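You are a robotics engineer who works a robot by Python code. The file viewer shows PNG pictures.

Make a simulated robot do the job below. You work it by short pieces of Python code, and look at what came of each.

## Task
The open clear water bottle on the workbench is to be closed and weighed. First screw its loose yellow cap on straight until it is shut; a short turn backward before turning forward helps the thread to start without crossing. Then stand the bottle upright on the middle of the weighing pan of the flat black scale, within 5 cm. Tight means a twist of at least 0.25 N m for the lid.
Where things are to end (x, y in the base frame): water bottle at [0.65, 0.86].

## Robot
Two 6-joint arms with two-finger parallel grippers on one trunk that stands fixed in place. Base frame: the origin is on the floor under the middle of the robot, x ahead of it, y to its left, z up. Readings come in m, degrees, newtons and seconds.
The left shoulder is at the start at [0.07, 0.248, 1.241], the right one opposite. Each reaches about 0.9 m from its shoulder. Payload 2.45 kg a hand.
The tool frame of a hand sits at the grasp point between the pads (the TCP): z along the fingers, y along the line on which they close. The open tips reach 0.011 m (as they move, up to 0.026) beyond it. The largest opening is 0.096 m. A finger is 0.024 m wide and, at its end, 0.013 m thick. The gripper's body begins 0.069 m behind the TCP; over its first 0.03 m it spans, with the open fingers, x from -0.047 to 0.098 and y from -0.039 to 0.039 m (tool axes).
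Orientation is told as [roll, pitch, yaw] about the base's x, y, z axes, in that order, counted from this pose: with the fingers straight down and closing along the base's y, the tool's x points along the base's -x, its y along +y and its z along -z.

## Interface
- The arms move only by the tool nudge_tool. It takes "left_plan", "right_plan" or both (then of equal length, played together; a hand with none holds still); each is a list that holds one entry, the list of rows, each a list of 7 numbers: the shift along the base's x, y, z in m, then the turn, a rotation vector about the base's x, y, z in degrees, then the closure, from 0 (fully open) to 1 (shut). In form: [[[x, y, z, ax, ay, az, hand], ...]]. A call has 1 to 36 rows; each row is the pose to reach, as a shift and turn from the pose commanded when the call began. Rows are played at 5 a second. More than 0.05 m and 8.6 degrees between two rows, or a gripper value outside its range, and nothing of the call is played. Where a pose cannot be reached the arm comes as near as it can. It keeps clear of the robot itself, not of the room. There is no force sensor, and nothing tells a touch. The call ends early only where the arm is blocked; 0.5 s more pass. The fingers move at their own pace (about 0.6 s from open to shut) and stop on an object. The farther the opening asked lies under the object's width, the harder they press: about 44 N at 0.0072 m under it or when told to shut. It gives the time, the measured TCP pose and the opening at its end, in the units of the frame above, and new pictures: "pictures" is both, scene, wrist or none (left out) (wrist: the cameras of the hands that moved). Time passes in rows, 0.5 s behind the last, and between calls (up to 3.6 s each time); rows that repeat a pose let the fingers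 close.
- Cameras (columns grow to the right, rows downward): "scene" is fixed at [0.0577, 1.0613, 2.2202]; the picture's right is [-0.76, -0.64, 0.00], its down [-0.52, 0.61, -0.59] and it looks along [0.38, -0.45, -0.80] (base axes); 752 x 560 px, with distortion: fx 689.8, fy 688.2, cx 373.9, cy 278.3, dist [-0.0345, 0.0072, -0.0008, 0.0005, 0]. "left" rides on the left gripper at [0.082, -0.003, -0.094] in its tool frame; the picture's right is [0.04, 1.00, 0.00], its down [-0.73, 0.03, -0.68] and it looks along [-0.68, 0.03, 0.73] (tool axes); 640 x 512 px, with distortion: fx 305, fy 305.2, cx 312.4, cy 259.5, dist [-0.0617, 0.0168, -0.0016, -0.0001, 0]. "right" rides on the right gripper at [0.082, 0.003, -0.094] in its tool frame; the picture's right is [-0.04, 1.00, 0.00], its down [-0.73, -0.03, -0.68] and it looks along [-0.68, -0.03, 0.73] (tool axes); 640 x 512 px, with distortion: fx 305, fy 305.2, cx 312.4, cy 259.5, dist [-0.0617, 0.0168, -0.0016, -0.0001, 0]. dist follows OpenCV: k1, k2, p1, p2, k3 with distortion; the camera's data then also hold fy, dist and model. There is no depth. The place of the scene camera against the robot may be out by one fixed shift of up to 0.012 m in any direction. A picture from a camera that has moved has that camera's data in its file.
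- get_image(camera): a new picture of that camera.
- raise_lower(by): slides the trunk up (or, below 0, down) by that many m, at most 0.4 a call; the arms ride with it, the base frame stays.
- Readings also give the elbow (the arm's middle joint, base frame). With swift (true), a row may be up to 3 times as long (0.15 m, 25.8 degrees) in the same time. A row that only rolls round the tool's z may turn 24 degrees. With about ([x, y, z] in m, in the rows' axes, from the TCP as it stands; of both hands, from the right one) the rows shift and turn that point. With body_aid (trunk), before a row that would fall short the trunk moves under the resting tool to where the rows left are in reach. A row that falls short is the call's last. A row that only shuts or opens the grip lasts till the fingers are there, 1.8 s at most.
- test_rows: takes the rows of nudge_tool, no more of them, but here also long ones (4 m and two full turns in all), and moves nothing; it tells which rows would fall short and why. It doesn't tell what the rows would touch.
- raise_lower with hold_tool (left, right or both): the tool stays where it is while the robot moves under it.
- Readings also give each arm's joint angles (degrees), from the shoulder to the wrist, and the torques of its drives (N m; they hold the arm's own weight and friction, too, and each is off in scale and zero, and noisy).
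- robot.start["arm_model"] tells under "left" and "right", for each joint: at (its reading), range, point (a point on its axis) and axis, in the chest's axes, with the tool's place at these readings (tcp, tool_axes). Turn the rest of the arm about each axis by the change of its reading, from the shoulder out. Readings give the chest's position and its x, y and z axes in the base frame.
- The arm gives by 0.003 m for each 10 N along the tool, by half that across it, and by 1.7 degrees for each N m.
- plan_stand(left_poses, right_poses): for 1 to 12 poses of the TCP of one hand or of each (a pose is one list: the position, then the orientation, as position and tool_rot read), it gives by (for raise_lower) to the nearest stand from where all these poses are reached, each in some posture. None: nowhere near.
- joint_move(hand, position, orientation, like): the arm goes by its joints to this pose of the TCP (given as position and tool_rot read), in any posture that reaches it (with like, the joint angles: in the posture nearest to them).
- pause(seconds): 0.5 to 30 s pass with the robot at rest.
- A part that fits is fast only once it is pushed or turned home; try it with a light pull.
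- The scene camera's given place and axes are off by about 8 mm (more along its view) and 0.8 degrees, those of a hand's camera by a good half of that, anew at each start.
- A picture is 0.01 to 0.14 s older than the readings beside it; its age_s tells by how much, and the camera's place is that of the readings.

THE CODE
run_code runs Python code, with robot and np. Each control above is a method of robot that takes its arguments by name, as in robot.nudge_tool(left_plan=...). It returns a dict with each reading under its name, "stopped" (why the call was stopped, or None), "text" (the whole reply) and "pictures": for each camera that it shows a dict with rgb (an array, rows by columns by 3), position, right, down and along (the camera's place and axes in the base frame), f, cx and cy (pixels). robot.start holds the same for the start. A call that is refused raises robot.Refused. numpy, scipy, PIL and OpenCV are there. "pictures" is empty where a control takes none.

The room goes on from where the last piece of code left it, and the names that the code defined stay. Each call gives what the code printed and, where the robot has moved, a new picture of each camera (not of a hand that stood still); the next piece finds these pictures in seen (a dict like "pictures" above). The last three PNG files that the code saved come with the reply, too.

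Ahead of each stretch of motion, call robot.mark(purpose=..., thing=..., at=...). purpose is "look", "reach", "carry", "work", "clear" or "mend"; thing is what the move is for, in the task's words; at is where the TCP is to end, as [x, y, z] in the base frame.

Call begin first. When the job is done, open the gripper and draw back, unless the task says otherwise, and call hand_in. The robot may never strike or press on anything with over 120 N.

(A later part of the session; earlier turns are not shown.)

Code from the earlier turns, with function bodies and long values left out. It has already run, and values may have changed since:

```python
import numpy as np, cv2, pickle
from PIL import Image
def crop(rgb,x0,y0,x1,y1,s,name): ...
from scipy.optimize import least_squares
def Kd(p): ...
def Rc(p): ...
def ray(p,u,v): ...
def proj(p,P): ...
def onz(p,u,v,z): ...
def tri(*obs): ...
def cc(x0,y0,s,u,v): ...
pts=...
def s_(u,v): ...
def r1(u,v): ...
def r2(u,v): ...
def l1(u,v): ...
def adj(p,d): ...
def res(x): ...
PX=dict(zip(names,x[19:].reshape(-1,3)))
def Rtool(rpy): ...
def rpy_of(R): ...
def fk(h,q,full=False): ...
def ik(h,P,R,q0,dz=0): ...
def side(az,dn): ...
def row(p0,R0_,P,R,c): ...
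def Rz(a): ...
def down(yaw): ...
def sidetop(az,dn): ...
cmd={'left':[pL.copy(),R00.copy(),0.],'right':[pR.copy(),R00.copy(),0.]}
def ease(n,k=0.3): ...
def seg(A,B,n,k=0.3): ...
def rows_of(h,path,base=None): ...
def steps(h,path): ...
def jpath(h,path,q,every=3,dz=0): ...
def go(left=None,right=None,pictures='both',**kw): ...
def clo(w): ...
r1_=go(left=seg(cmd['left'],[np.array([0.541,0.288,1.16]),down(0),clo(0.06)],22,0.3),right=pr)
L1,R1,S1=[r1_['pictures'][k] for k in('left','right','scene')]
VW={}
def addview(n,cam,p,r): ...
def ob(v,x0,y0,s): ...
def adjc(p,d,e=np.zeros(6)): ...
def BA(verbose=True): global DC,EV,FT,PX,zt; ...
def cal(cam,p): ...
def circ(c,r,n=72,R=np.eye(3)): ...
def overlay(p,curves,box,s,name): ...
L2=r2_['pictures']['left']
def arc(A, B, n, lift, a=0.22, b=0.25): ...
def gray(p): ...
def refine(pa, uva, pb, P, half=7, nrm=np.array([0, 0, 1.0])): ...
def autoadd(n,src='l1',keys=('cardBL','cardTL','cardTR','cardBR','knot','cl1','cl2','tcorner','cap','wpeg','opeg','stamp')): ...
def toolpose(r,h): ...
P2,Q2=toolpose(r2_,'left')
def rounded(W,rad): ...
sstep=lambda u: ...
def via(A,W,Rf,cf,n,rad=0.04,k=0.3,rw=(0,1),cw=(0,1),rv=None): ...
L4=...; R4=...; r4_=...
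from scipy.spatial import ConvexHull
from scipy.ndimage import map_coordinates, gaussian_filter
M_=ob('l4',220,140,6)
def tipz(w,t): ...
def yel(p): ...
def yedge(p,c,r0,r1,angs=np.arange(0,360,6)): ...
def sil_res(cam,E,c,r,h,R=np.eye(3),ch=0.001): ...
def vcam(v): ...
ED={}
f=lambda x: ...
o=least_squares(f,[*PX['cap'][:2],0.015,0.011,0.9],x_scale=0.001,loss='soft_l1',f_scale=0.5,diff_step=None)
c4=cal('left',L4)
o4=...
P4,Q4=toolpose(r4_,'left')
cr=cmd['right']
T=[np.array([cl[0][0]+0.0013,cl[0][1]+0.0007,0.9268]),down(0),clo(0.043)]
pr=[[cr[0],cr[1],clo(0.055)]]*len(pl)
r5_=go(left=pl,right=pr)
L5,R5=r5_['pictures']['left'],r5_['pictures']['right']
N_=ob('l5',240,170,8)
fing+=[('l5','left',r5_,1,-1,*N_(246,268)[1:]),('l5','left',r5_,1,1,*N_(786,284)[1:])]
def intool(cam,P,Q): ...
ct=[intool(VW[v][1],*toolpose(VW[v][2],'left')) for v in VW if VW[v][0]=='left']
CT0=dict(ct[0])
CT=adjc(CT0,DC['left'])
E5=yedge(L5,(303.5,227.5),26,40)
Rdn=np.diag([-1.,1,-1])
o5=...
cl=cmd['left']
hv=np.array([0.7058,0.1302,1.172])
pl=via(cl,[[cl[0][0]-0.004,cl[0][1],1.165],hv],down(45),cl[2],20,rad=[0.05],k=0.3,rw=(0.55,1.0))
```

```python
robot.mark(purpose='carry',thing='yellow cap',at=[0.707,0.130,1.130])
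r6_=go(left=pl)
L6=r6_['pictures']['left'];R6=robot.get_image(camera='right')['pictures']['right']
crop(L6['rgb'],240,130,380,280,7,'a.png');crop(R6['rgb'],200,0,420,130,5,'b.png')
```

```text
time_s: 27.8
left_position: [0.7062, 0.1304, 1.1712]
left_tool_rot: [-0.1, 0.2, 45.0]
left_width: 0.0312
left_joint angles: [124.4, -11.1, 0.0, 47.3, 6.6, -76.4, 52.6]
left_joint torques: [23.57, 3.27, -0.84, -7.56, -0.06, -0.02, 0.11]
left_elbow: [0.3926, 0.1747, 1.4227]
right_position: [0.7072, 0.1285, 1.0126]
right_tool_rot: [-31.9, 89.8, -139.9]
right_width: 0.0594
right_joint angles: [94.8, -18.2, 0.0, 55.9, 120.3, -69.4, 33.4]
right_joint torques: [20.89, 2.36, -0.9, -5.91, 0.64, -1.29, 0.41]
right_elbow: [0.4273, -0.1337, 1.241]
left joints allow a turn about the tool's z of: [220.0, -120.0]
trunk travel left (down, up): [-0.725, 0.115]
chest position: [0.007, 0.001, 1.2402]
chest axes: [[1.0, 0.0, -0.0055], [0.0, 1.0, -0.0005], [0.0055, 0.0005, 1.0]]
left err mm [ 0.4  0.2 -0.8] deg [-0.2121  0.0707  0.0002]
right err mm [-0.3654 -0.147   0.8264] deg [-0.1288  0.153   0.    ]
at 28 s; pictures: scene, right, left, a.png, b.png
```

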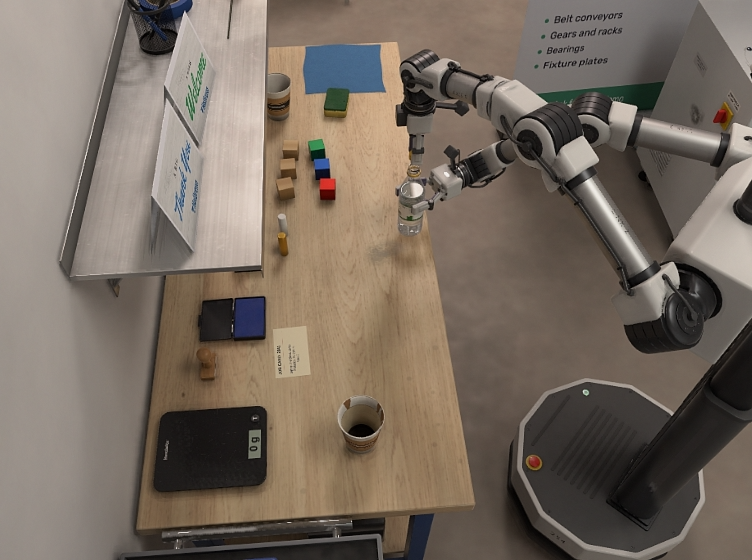

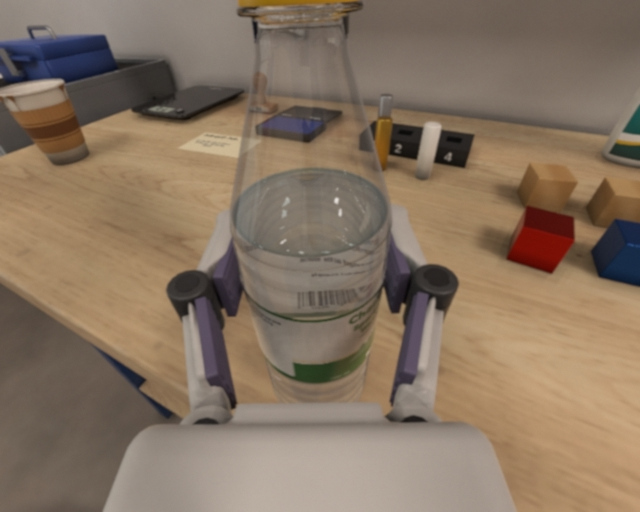

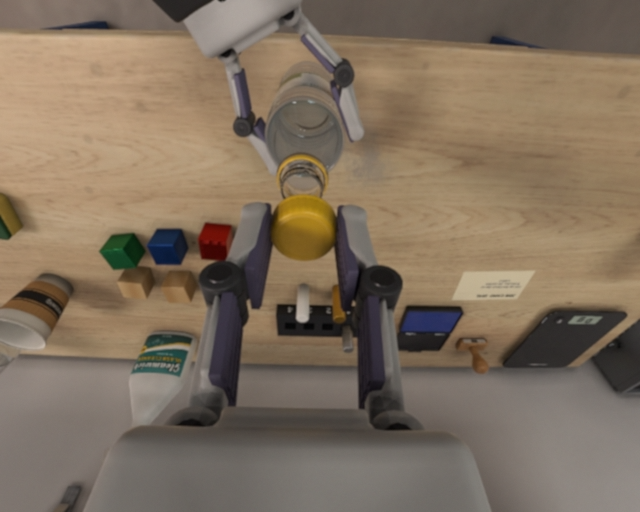

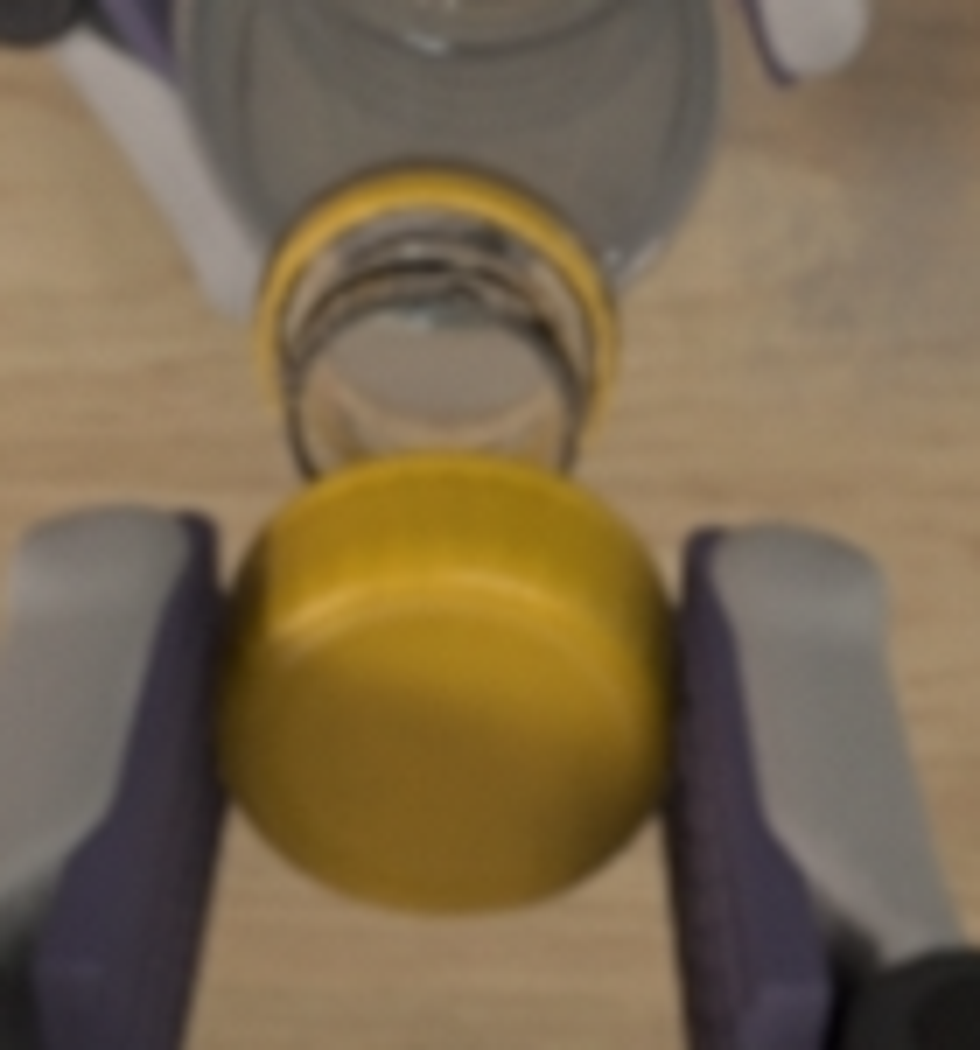

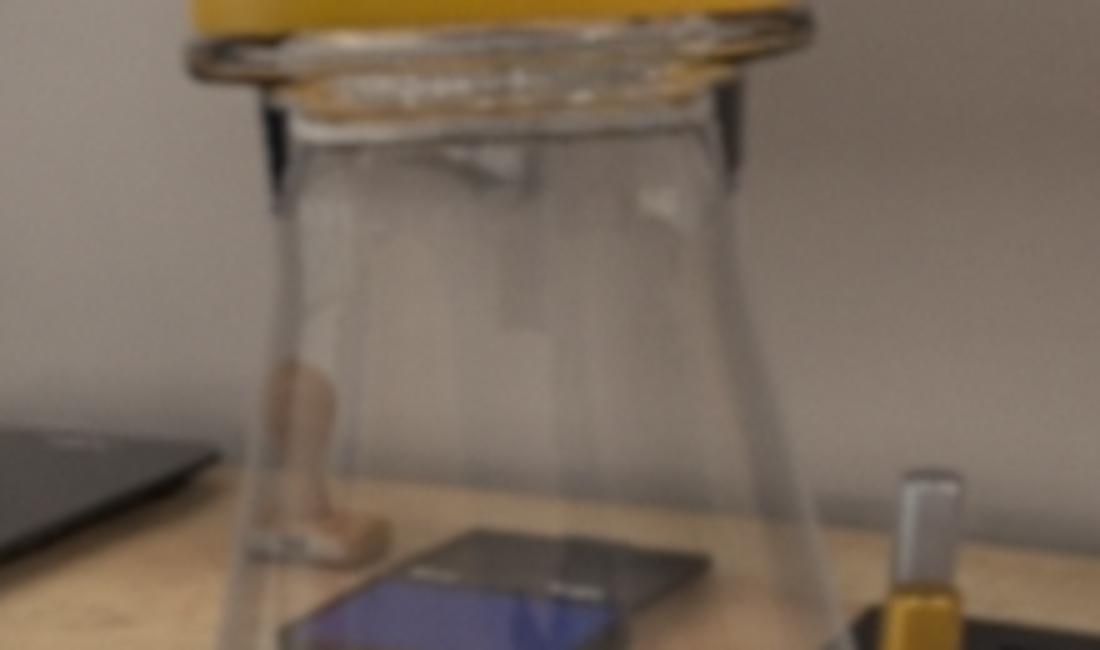

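```python
addview('l6','left',L6,r6_);addview('r6','right',R6,r6_)
autoadd('l6','l1',('cardBL','cardTL','cardTR','cardBR','knot','stamp','red_tFR','red_bNR','red_tNL'));autoadd('r6','r1',('cardBL','cardTR','cardTL','cardBR','wpeg','opeg','red_tNR','red_tFR'))
def ypeak(p,c,r0,r1,angs):
    a=p['rgb'].astype(float);Y=gaussian_filter((a[...,0]+a[...,1])/2-a[...,2]*1.3,0.4);out=[]
    for t in np.radians(angs):
        rr=np.arange(r0,r1,0.1);u=c[0]+rr*np.cos(t);v=c[1]+rr*np.sin(t);y=gaussian_filter(map_coordinates(Y,[v,u],order=3),3)
        w=np.clip(y-(y.max()*0.6+y.min()*0.4),0,None);k=(w*rr).sum()/w.sum();out.append((c[0]+k*np.cos(t),c[1]+k*np.sin(t)))
    return np.array(out)
def ringfit(p,Pz,Q,c,r0,r1,angs,zr=1.0975,rfix=None,cam=None):
    # returns ring centre relative to the TCP in base axes
    cam=cam or CT;E=ypeak(p,c,r0,r1,angs);W=[]
    for u,v in E:
        o,r=ray(cam,u,v);o=Q@o;r=Q@r;W.append((o+r*((zr-Pz)-o[2])/r[2])[:2])
    W=np.array(W);o=least_squares(lambda x:np.linalg.norm(W-x[:2],axis=1)-(rfix or x[2]),[0,0,0.015],x_scale=0.001,loss='soft_l1',f_scale=0.0003)
    return o.x,np.std(o.fun)*1000,E
P1,Q1=toolpose(r1_,'left');P6,Q6=toolpose(r6_,'left')
a=ringfit(L1,P1[2],Q1,(310,182),18,33,np.arange(175,366,5));print('l1',a[:2],P1[:2]+a[0][:2])
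a=ringfit(L2,P2[2],Q2,(304,233),18,34,np.arange(215,326,5),rfix=a[0][2]);print('l2',a[:2],P2[:2]+a[0][:2])
a=ringfit(L6,P6[2],Q6,(302,178),17,31,np.arange(170,371,5));print('l6',a[:2],P6[:2]+a[0][:2])
E6=yedge(L6,(303.5,227.5),26,38)
for zz in(0.0258,0.0268,0.0278):
    o6=least_squares(lambda x:sil_res(CT,E6,np.array([x[0],x[1],zz]),x[2],x[3],Rdn),[0,0,0.015,0.012],x_scale=0.001,loss='soft_l1',f_scale=0.5);print('cap in tool',zz,o6.x,np.std(o6.fun))
# ring as the right camera sees it
c6=cal('right',R6)
for uv in[(188,62),(815,28)]:
    print(ray(c6,*cc(200,0,5,*uv)))
overlay(c6,[circ([0.7075,0.129,1.0953],0.0158),circ([0.7075,0.129,1.094],0.0165),circ([0.7075,0.129,1.03],0.0315),circ([0.7075,0.129,0.9],0.028)],(200,0,420,410),3,'a.png')
```

```text
cardBL [516.1333 298.8138] [-0.6359  0.8048] 0.935
cardTL [451.1031 300.0663] [-0.9957  1.0482] 0.998
cardTR [463.6826 271.5534] [-1.0033  0.8612] 0.994
cardBR [535.1214 270.0859] [-0.4256  0.5846] 0.97
red_bNR [230.6351 224.3083] [-0.5773 -0.0936] 0.977
cardBL [205.5573 131.563 ] [ 0.7648 -0.7424] 0.962
cardTL [261.1319 140.3749] [-0.3143  0.2547] 0.98
cardBR [177.7255 148.2553] [ 0.83   -0.0763] 0.988
wpeg [431.7477 124.7307] [-0.1069 -1.1298] 0.987
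l1 (array([-0.0008,  0.0023,  0.015 ]), np.float64(0.09148585994777261)) [0.5383 0.2907]
l2 (array([ 0.0004, -0.0002,  0.015 ]), np.float64(0.07224534441103429)) [0.5369 0.2895]
l6 (array([ 0.003 , -0.0007,  0.0145]), np.float64(0.18569502717438752)) [0.7092 0.1297]
cap in tool 0.0258 [ 0.0029 -0.      0.0146  0.0128] 0.7249193070641831
cap in tool 0.0268 [ 0.0022 -0.      0.0147  0.0129] 0.7249193127203821
cap in tool 0.0278 [ 0.0014 -0.      0.0148  0.013 ] 0.7249193087795305
(array([0.6815, 0.0381, 1.1006]), array([ 0.1189,  0.9921, -0.041 ]))
(array([0.6815, 0.0381, 1.1006]), array([ 0.427 ,  0.9034, -0.0391]))
at 28 s; pictures: a.png
```

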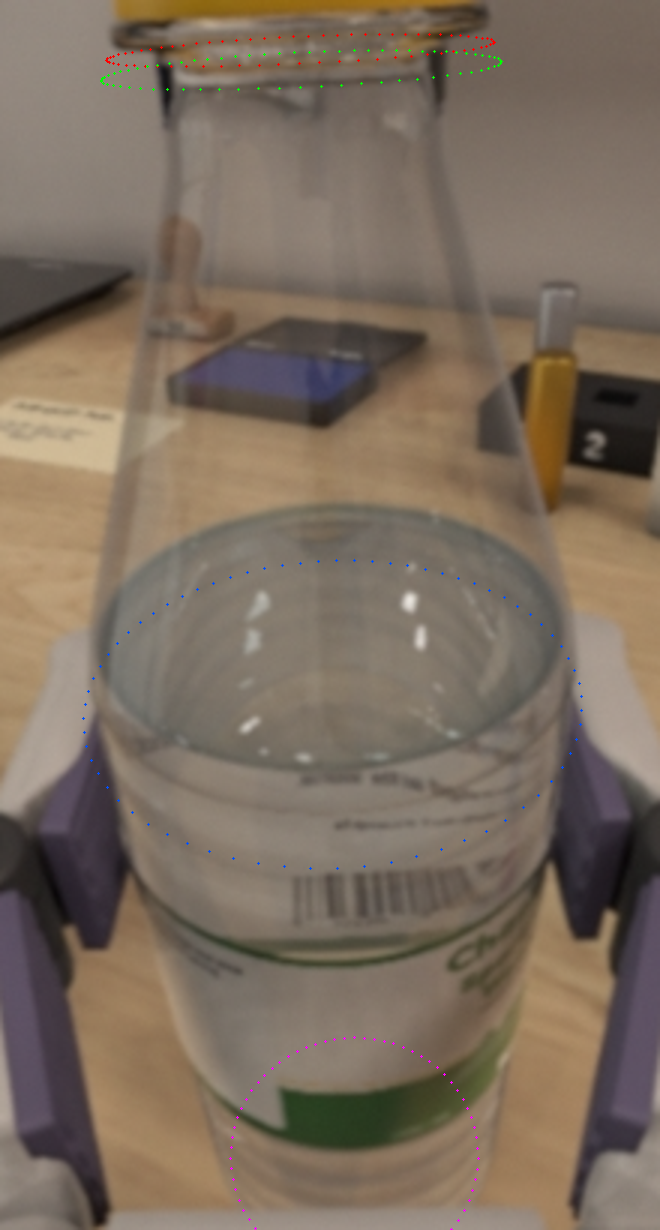

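```python
a=ringfit(L6,P6[2],Q6,(302,178),17,31,np.arange(170,371,5),rfix=0.0148);print('l6',a[:2])
n6=a[0][:2].copy();cmd6=cmd['left'][0].copy()
capT=np.array([0.002,0,0.0268])
neck_cmd=cmd6[:2]+n6
def tcp_for(neck,zt_,yaw):
    o=down(yaw)@capT;return np.array([neck[0]-o[0],neck[1]-o[1],zt_])
T=[tcp_for(neck_cmd,1.145,90),down(90),cmd['left'][2]]
pl=seg(cmd['left'],T,8,0.35);print(T[0],steps('left',pl))
r7_=go(left=pl)
L7=r7_['pictures']['left'];R7=robot.get_image(camera='right')['pictures']['right']
crop(L7['rgb'],240,140,370,280,8,'a.png')
```

```text
l6 (array([ 0.0032, -0.0005,  0.015 ]), np.float64(0.21446724355532187))
[0.709  0.1317 1.145 ] (np.float64(0.004565134710052578), np.float64(7.543919151726058))
time_s: 29.7
left_position: [0.7097, 0.132, 1.1439]
left_tool_rot: [0.0, 0.3, 89.8]
left_width: 0.0312
left_joint angles: [122.5, -11.1, 0.0, 48.4, 6.4, -73.3, 97.5]
left_joint torques: [24.49, 3.15, -0.74, -7.32, 0.06, 0.13, 0.09]
left_elbow: [0.3974, 0.1765, 1.4134]
right_position: [0.7071, 0.1286, 1.0126]
right_tool_rot: [-20.4, 89.8, -128.4]
right_width: 0.0594
right_joint angles: [94.9, -18.2, 0.0, 55.9, 120.3, -69.3, 33.4]
right_joint torques: [21.14, 2.3, -0.85, -5.98, 0.72, -1.25, 0.52]
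right_elbow: [0.4273, -0.1337, 1.241]
left joints allow a turn about the tool's z of: [270.0, -70.0]
trunk travel left (down, up): [-0.725, 0.115]
chest position: [0.007, 0.0011, 1.2402]
chest axes: [[1.0, 0.0, -0.0055], [0.0, 1.0, -0.0006], [0.0055, 0.0006, 1.0]]
left err mm [ 0.7074  0.2658 -1.1   ] deg [-0.3     0.0005 -0.2   ]
right err mm [-0.4654 -0.047   0.8264] deg [-0.1567  0.1242  0.    ]
at 30 s; pictures: scene, right, left, a.png
```

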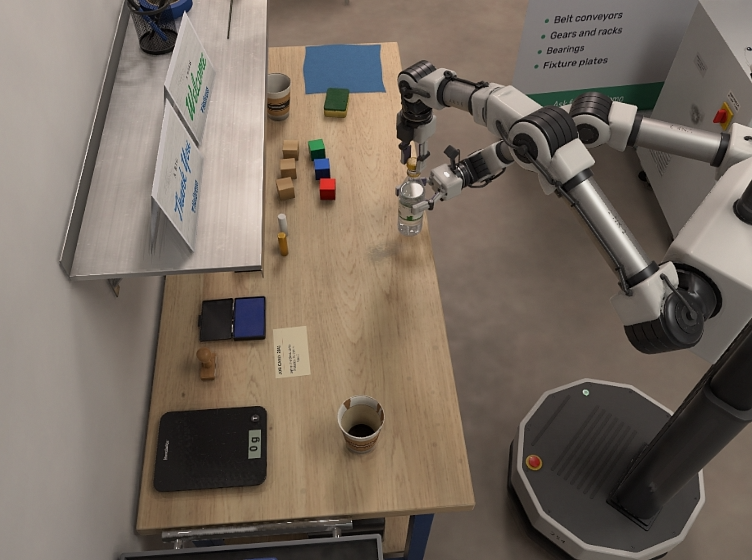

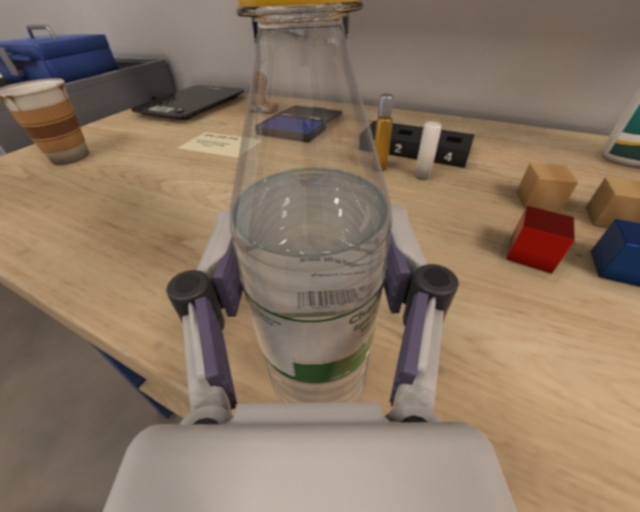

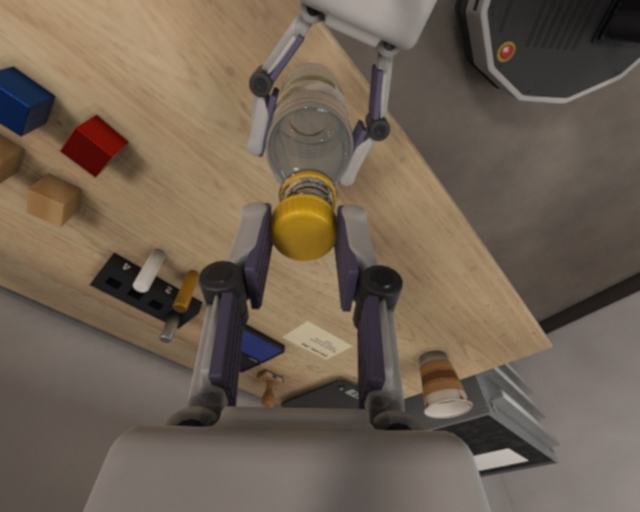

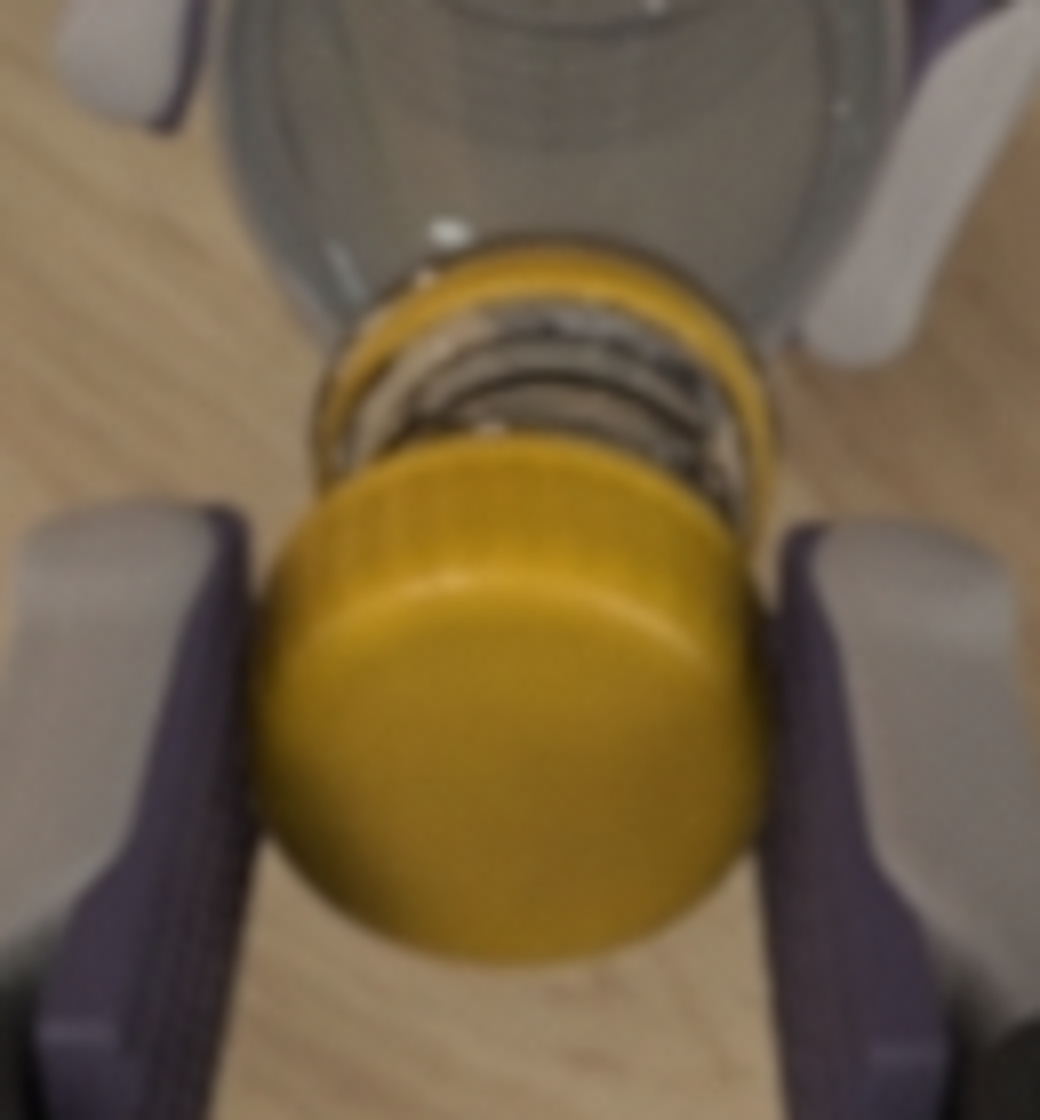

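```python
P7,Q7=toolpose(r7_,'left');cmd7=cmd['left'][0].copy()
addview('l7','left',L7,r7_)
for zr in(1.0965,1.0975,1.0985,1.0995):
    a6=ringfit(L6,1.171,Q6,(302,178),17,31,np.arange(175,366,5),zr=zr,rfix=0.0149)
    a7=ringfit(L7,1.144,Q7,(308,197),19,33,np.arange(195,356,5),zr=zr,rfix=0.0149)
    print(zr,'l6',(cmd6[:2]+a6[0][:2]),round(a6[1],2),'l7',cmd7[:2]+a7[0][:2],round(a7[1],2),'rel',a7[0][:2])
print(L6['position']-Q6@CT0['position'],P6,cmd6);print(L7['position']-Q7@CT0['position'],P7,cmd7)
a7=ringfit(L7,1.144,Q7,(308,197),19,33,np.arange(195,356,5),zr=1.0975);print(a7[:2])
cv=[circ(Q7.T@np.array([*a7[0][:2],1.0975-1.144]),0.015),circ([0.002,0,0.144-0.0975],0.015),circ([0.002,0,0.0268],0.015),circ([0.002,0,0.0148],0.014)]
overlay({**CT,'rgb':L7['rgb']},cv,(260,160,350,270),9,'a.png')
```

```text
1.0965 l6 [0.7094 0.13  ] 0.23 l7 [0.7073 0.1308] 0.24 rel [-0.0017 -0.001 ]
1.0975 l6 [0.709  0.1297] 0.25 l7 [0.7073 0.1303] 0.26 rel [-0.0017 -0.0015]
1.0985 l6 [0.7087 0.1294] 0.27 l7 [0.7073 0.1298] 0.28 rel [-0.0017 -0.002 ]
1.0995 l6 [0.7084 0.1291] 0.3 l7 [0.7073 0.1293] 0.31 rel [-0.0017 -0.0025]
[0.7068 0.1306 1.1716] [0.7062 0.1304 1.1712] [0.7058 0.1302 1.172 ]
[0.7097 0.1326 1.1454] [0.7097 0.132  1.1439] [0.709  0.1317 1.145 ]
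(array([-0.0017, -0.0026,  0.0139]), np.float64(0.08261800200231345))
at 30 s; pictures: a.png
```

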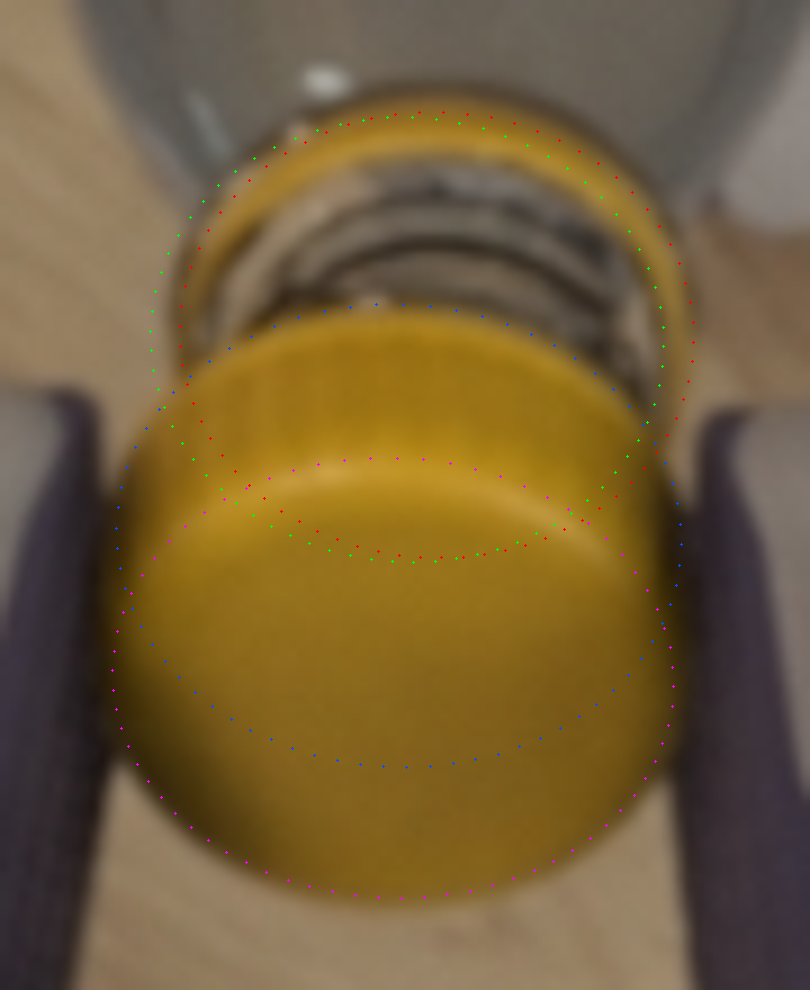

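```python
neck_cmd=np.array([0.7075,0.1288])
cl=cmd['left']
pl=via(cl,[tcp_for(neck_cmd,1.1405,90),tcp_for(neck_cmd,1.131,90)],down(90),cl[2],8,rad=0.002,k=0.3)
robot.mark(purpose='carry',thing='yellow cap',at=pl[-1][0].tolist())
r8_=go(left=pl)
L8=r8_['pictures']['left'];R8=robot.get_image(camera='right')['pictures']['right']
def pair(ps,box,s,name):
    x0,y0,x1,y1=box;Image.fromarray(np.hstack([np.array(Image.fromarray(p['rgb'][y0:y1,x0:x1]).resize(((x1-x0)*s,(y1-y0)*s),Image.BICUBIC)) for p in ps])).save(name)
pair([L7,L8],(255,155,355,275),7,'a.png');pair([R7,R8],(225,0,375,70),5,'b.png')
print(L8['position']-down(90)@CT0['position'])
```

```text
time_s: 31.4
left_position: [0.7081, 0.1297, 1.1326]
left_tool_rot: [-0.1, 0.1, 89.6]
left_width: 0.0312
left_joint angles: [122.3, -11.4, 0.0, 50.1, 6.4, -71.3, 97.4]
left_joint torques: [21.34, 3.0, -0.98, -6.17, 0.02, -0.07, 0.05]
left_elbow: [0.4001, 0.1741, 1.4101]
right_position: [0.707, 0.1285, 1.0126]
right_tool_rot: [-3.2, 89.9, -111.3]
right_width: 0.0594
right_joint angles: [94.8, -18.2, 0.0, 55.8, 120.3, -69.3, 33.3]
right_joint torques: [20.1, 3.1, -1.54, -6.07, 0.72, -1.4, 0.53]
right_elbow: [0.4273, -0.1337, 1.241]
left joints allow a turn about the tool's z of: [270.0, -70.0]
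trunk travel left (down, up): [-0.725, 0.115]
chest position: [0.0067, 0.0009, 1.2403]
chest axes: [[1.0, 0.0, -0.0052], [0.0, 1.0, -0.0004], [0.0052, 0.0004, 1.0]]
left err mm [ 0.6 -1.1  1.6] deg [-0.1003 -0.0997 -0.3999]
right err mm [-0.5654 -0.147   0.8264] deg [-0.0932  0.0362 -0.1   ]
[0.7063 0.1316 1.1338]
at 31 s; pictures: scene, right, left, a.png, b.png
```

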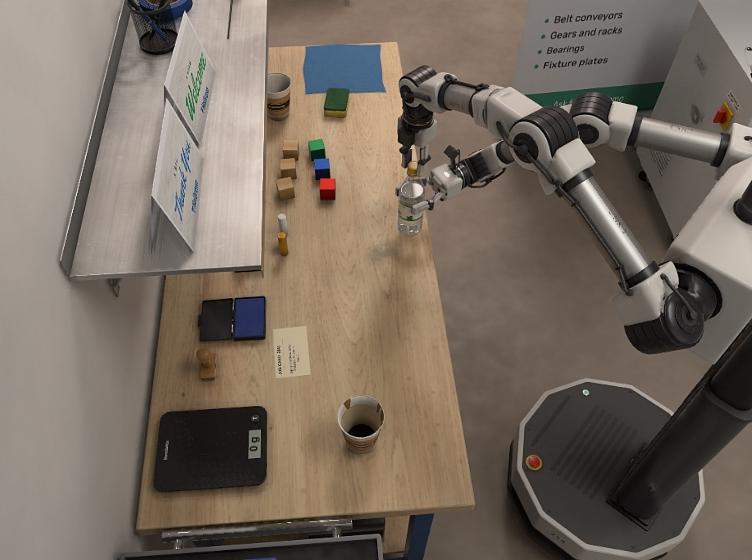

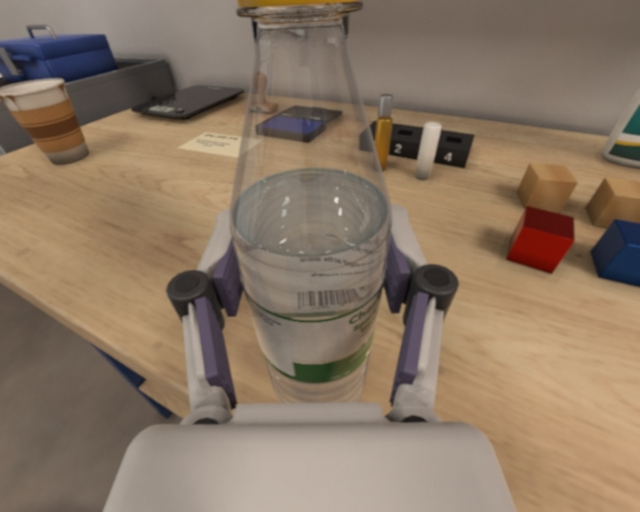

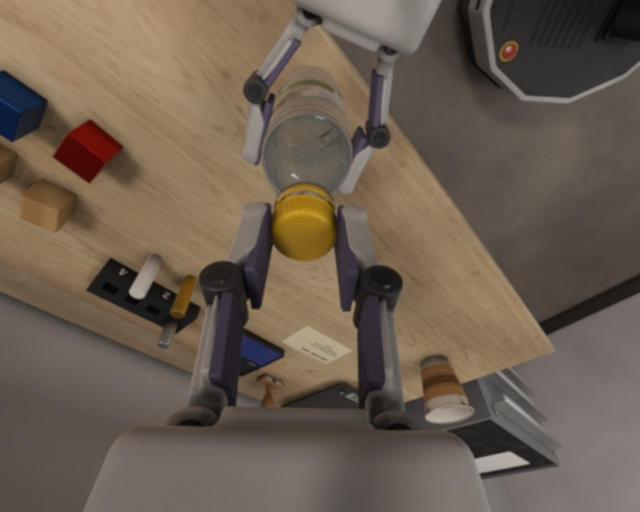

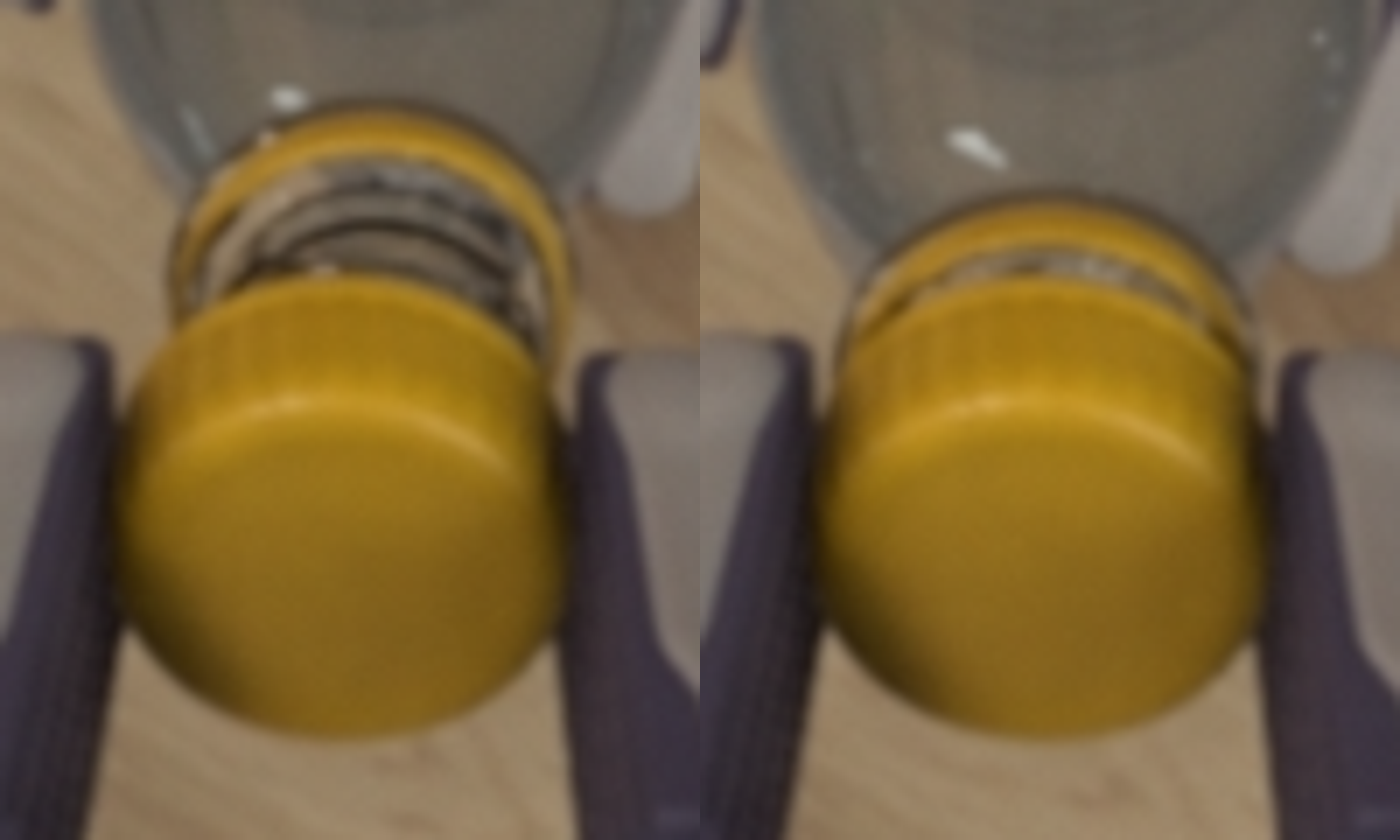

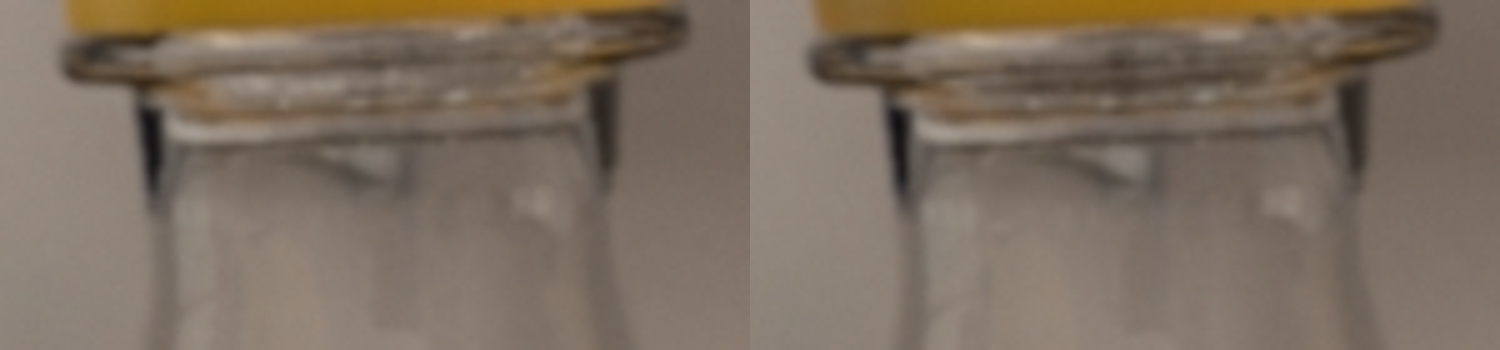

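```python
def twist(y0,y1,z0,z1,n,k=0.25):
    return [[tcp_for(neck_cmd,z0+(z1-z0)*s,y0+(y1-y0)*s),down(y0+(y1-y0)*s),cmd['left'][2]] for s in ease(n,k)]
pl=twist(90,155,1.131,1.131,10,0.25);print(steps('left',pl))
robot.mark(purpose='work',thing='yellow cap',at=pl[-1][0].tolist())
r9_=go(left=pl)
L9=r9_['pictures']['left'];R9=robot.get_image(camera='right')['pictures']['right']
pair([L8,L9],(255,155,355,275),7,'a.png');pair([R8,R9],(225,0,375,70),5,'b.png')
print(L9['position']-down(155)@CT0['position'])
```

```text
(np.float64(0.0002770481237986356), np.float64(7.943203655816924))
time_s: 33.8
left_position: [0.7036, 0.129, 1.1331]
left_tool_rot: [0.6, -0.3, 153.1]
left_width: 0.0318
left_joint angles: [122.4, -11.4, 0.0, 50.4, 6.9, -71.8, 160.5]
left_joint torques: [20.63, 5.84, -0.93, -6.28, -0.6, 1.4, 1.05]
left_elbow: [0.4001, 0.1741, 1.4101]
right_position: [0.7062, 0.1299, 1.0124]
right_tool_rot: [-96.0, 89.6, 157.9]
right_width: 0.0587
right_joint angles: [93.7, -17.7, 0.0, 53.1, 117.7, -69.7, 35.8]
right_joint torques: [20.1, 2.02, -1.29, -6.32, 0.76, -1.63, 0.03]
right_elbow: [0.4331, -0.1339, 1.2338]
left joints allow a turn about the tool's z of: [330.0, -10.0]
trunk travel left (down, up): [-0.725, 0.115]
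chest position: [0.0053, 0.0007, 1.2392]
chest axes: [[1.0, 0.0001, -0.0048], [-0.0001, 1.0, -0.0003], [0.0048, 0.0003, 1.0]]
left err mm [-2.0874 -0.6452  2.1   ] deg [-0.4082  0.5323 -1.8984]
right err mm [-1.3654  1.253   0.6264] deg [0.1566 0.3681 1.9   ]
[0.7037 0.1273 1.1334]
at 34 s; pictures: scene, right, left, a.png, b.png
```

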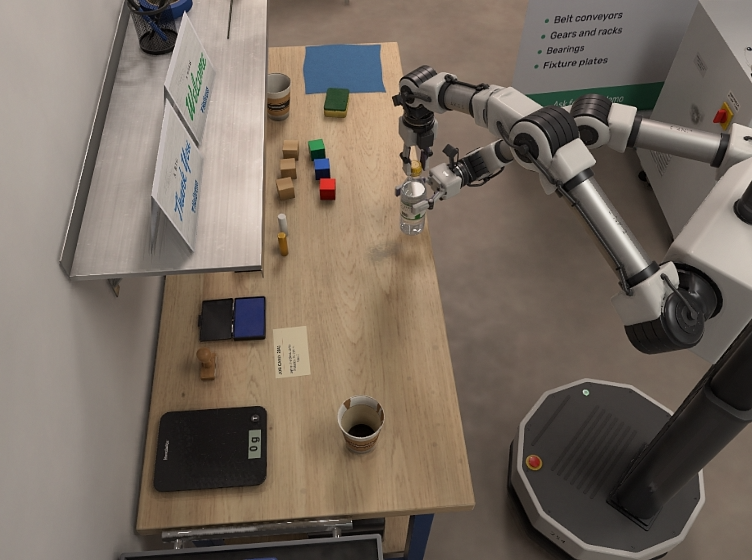

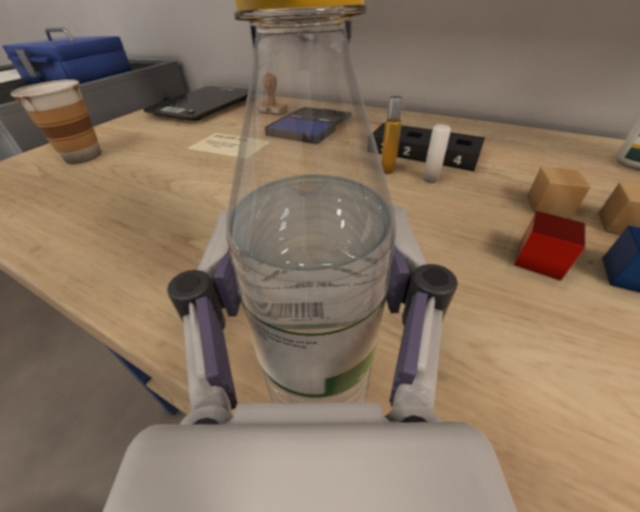

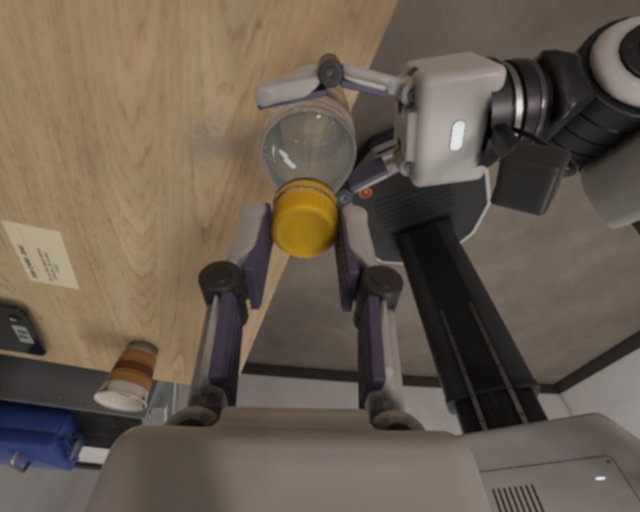

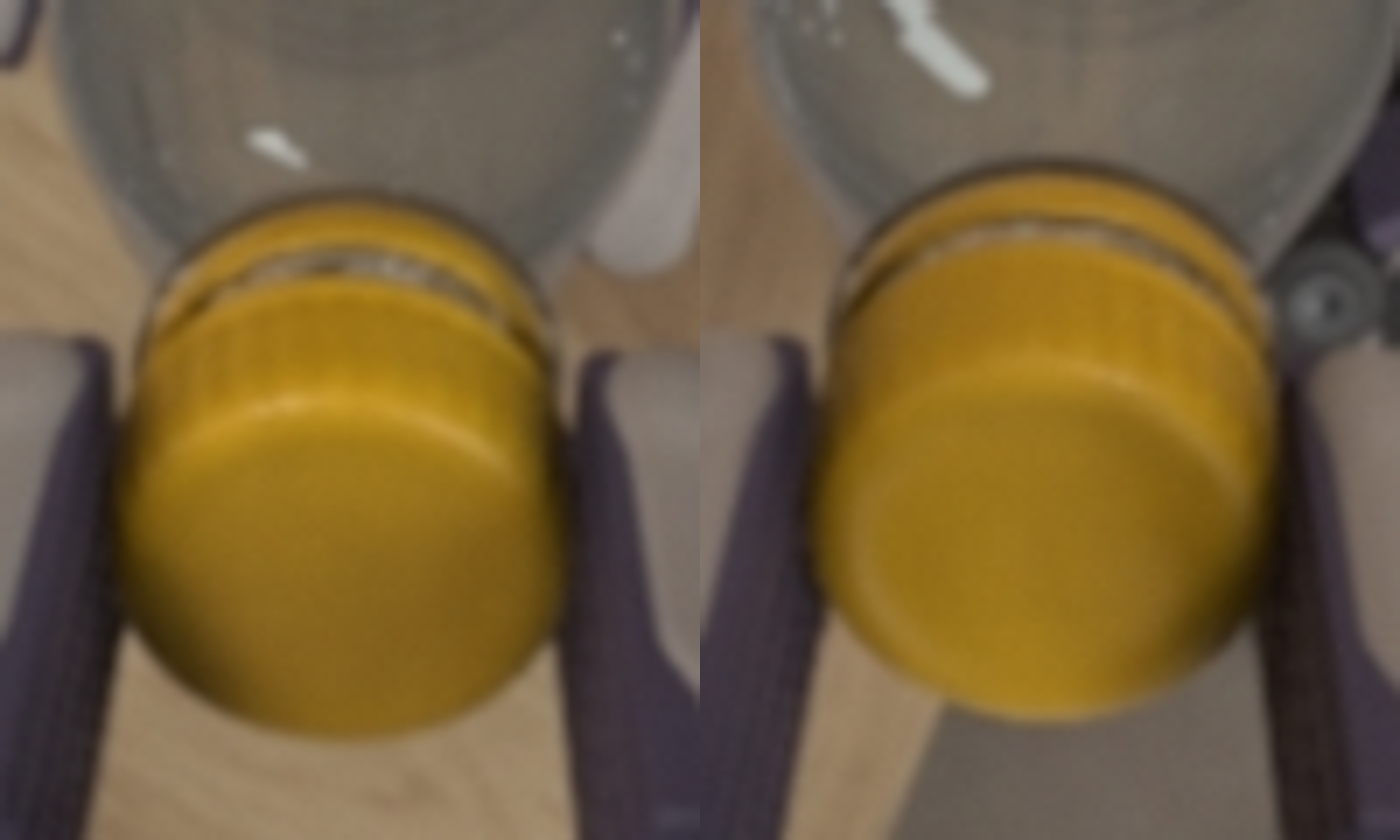

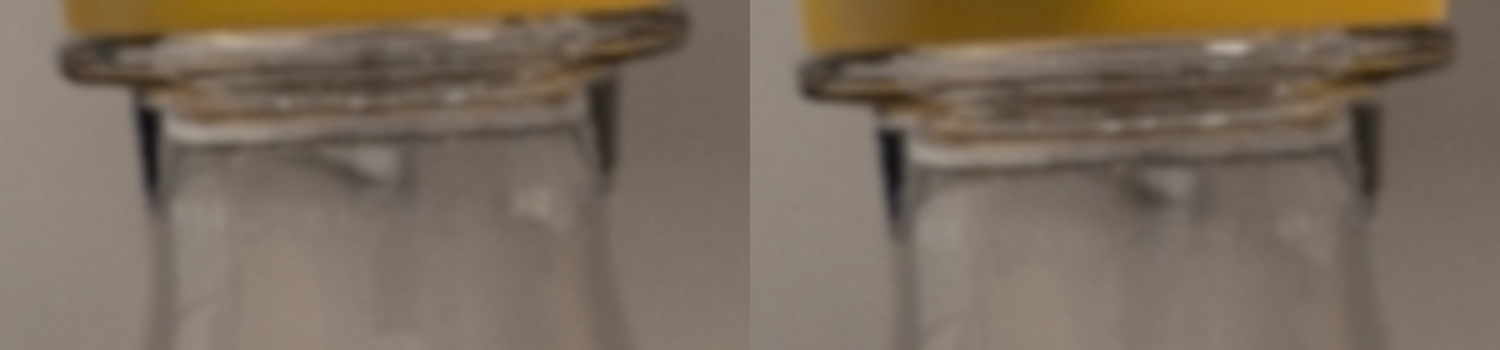

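```python
def green_line(p,us,v0,v1,mode):
    a=p['rgb'].astype(float);g=gaussian_filter(a[...,1]-a[...,0],0.6);lum=gaussian_filter(a[...,0],0.6);out=[]
    for u in us:
        vv=np.arange(v0(u),v1(u),0.1);y=map_coordinates(g,[vv,0*vv+u],order=3);out.append((u,vv[y.argmax()]))
    return np.array(out)
pair([R8,R9],(215,150,405,410),4,'a.png')
E9=yedge(L9,(304.5,224),26,40,np.arange(20,161,5))
E8=yedge(L8,(303.5,227.5),26,40,np.arange(20,161,5))
for nm,E in(('l8',E8),('l9',E9)):
    o=least_squares(lambda x:sil_res(CT,E,np.array([x[0],x[1],0.0268]),0.015,0.0124,Rdn),[0,0],x_scale=0.001,loss='soft_l1',f_scale=0.5);print(nm,o.x,np.std(o.fun))
crop(L9['rgb'],230,40,420,280,5,'b.png')
crop(r9_['pictures']['scene']['rgb'],380,110,490,250,8,'c.png')
```

```text
l8 [ 0.002 -0.   ] 0.5335682312957007
l9 [0.0044 0.    ] 0.3997199112332324
at 34 s; pictures: a.png, b.png, c.png
```

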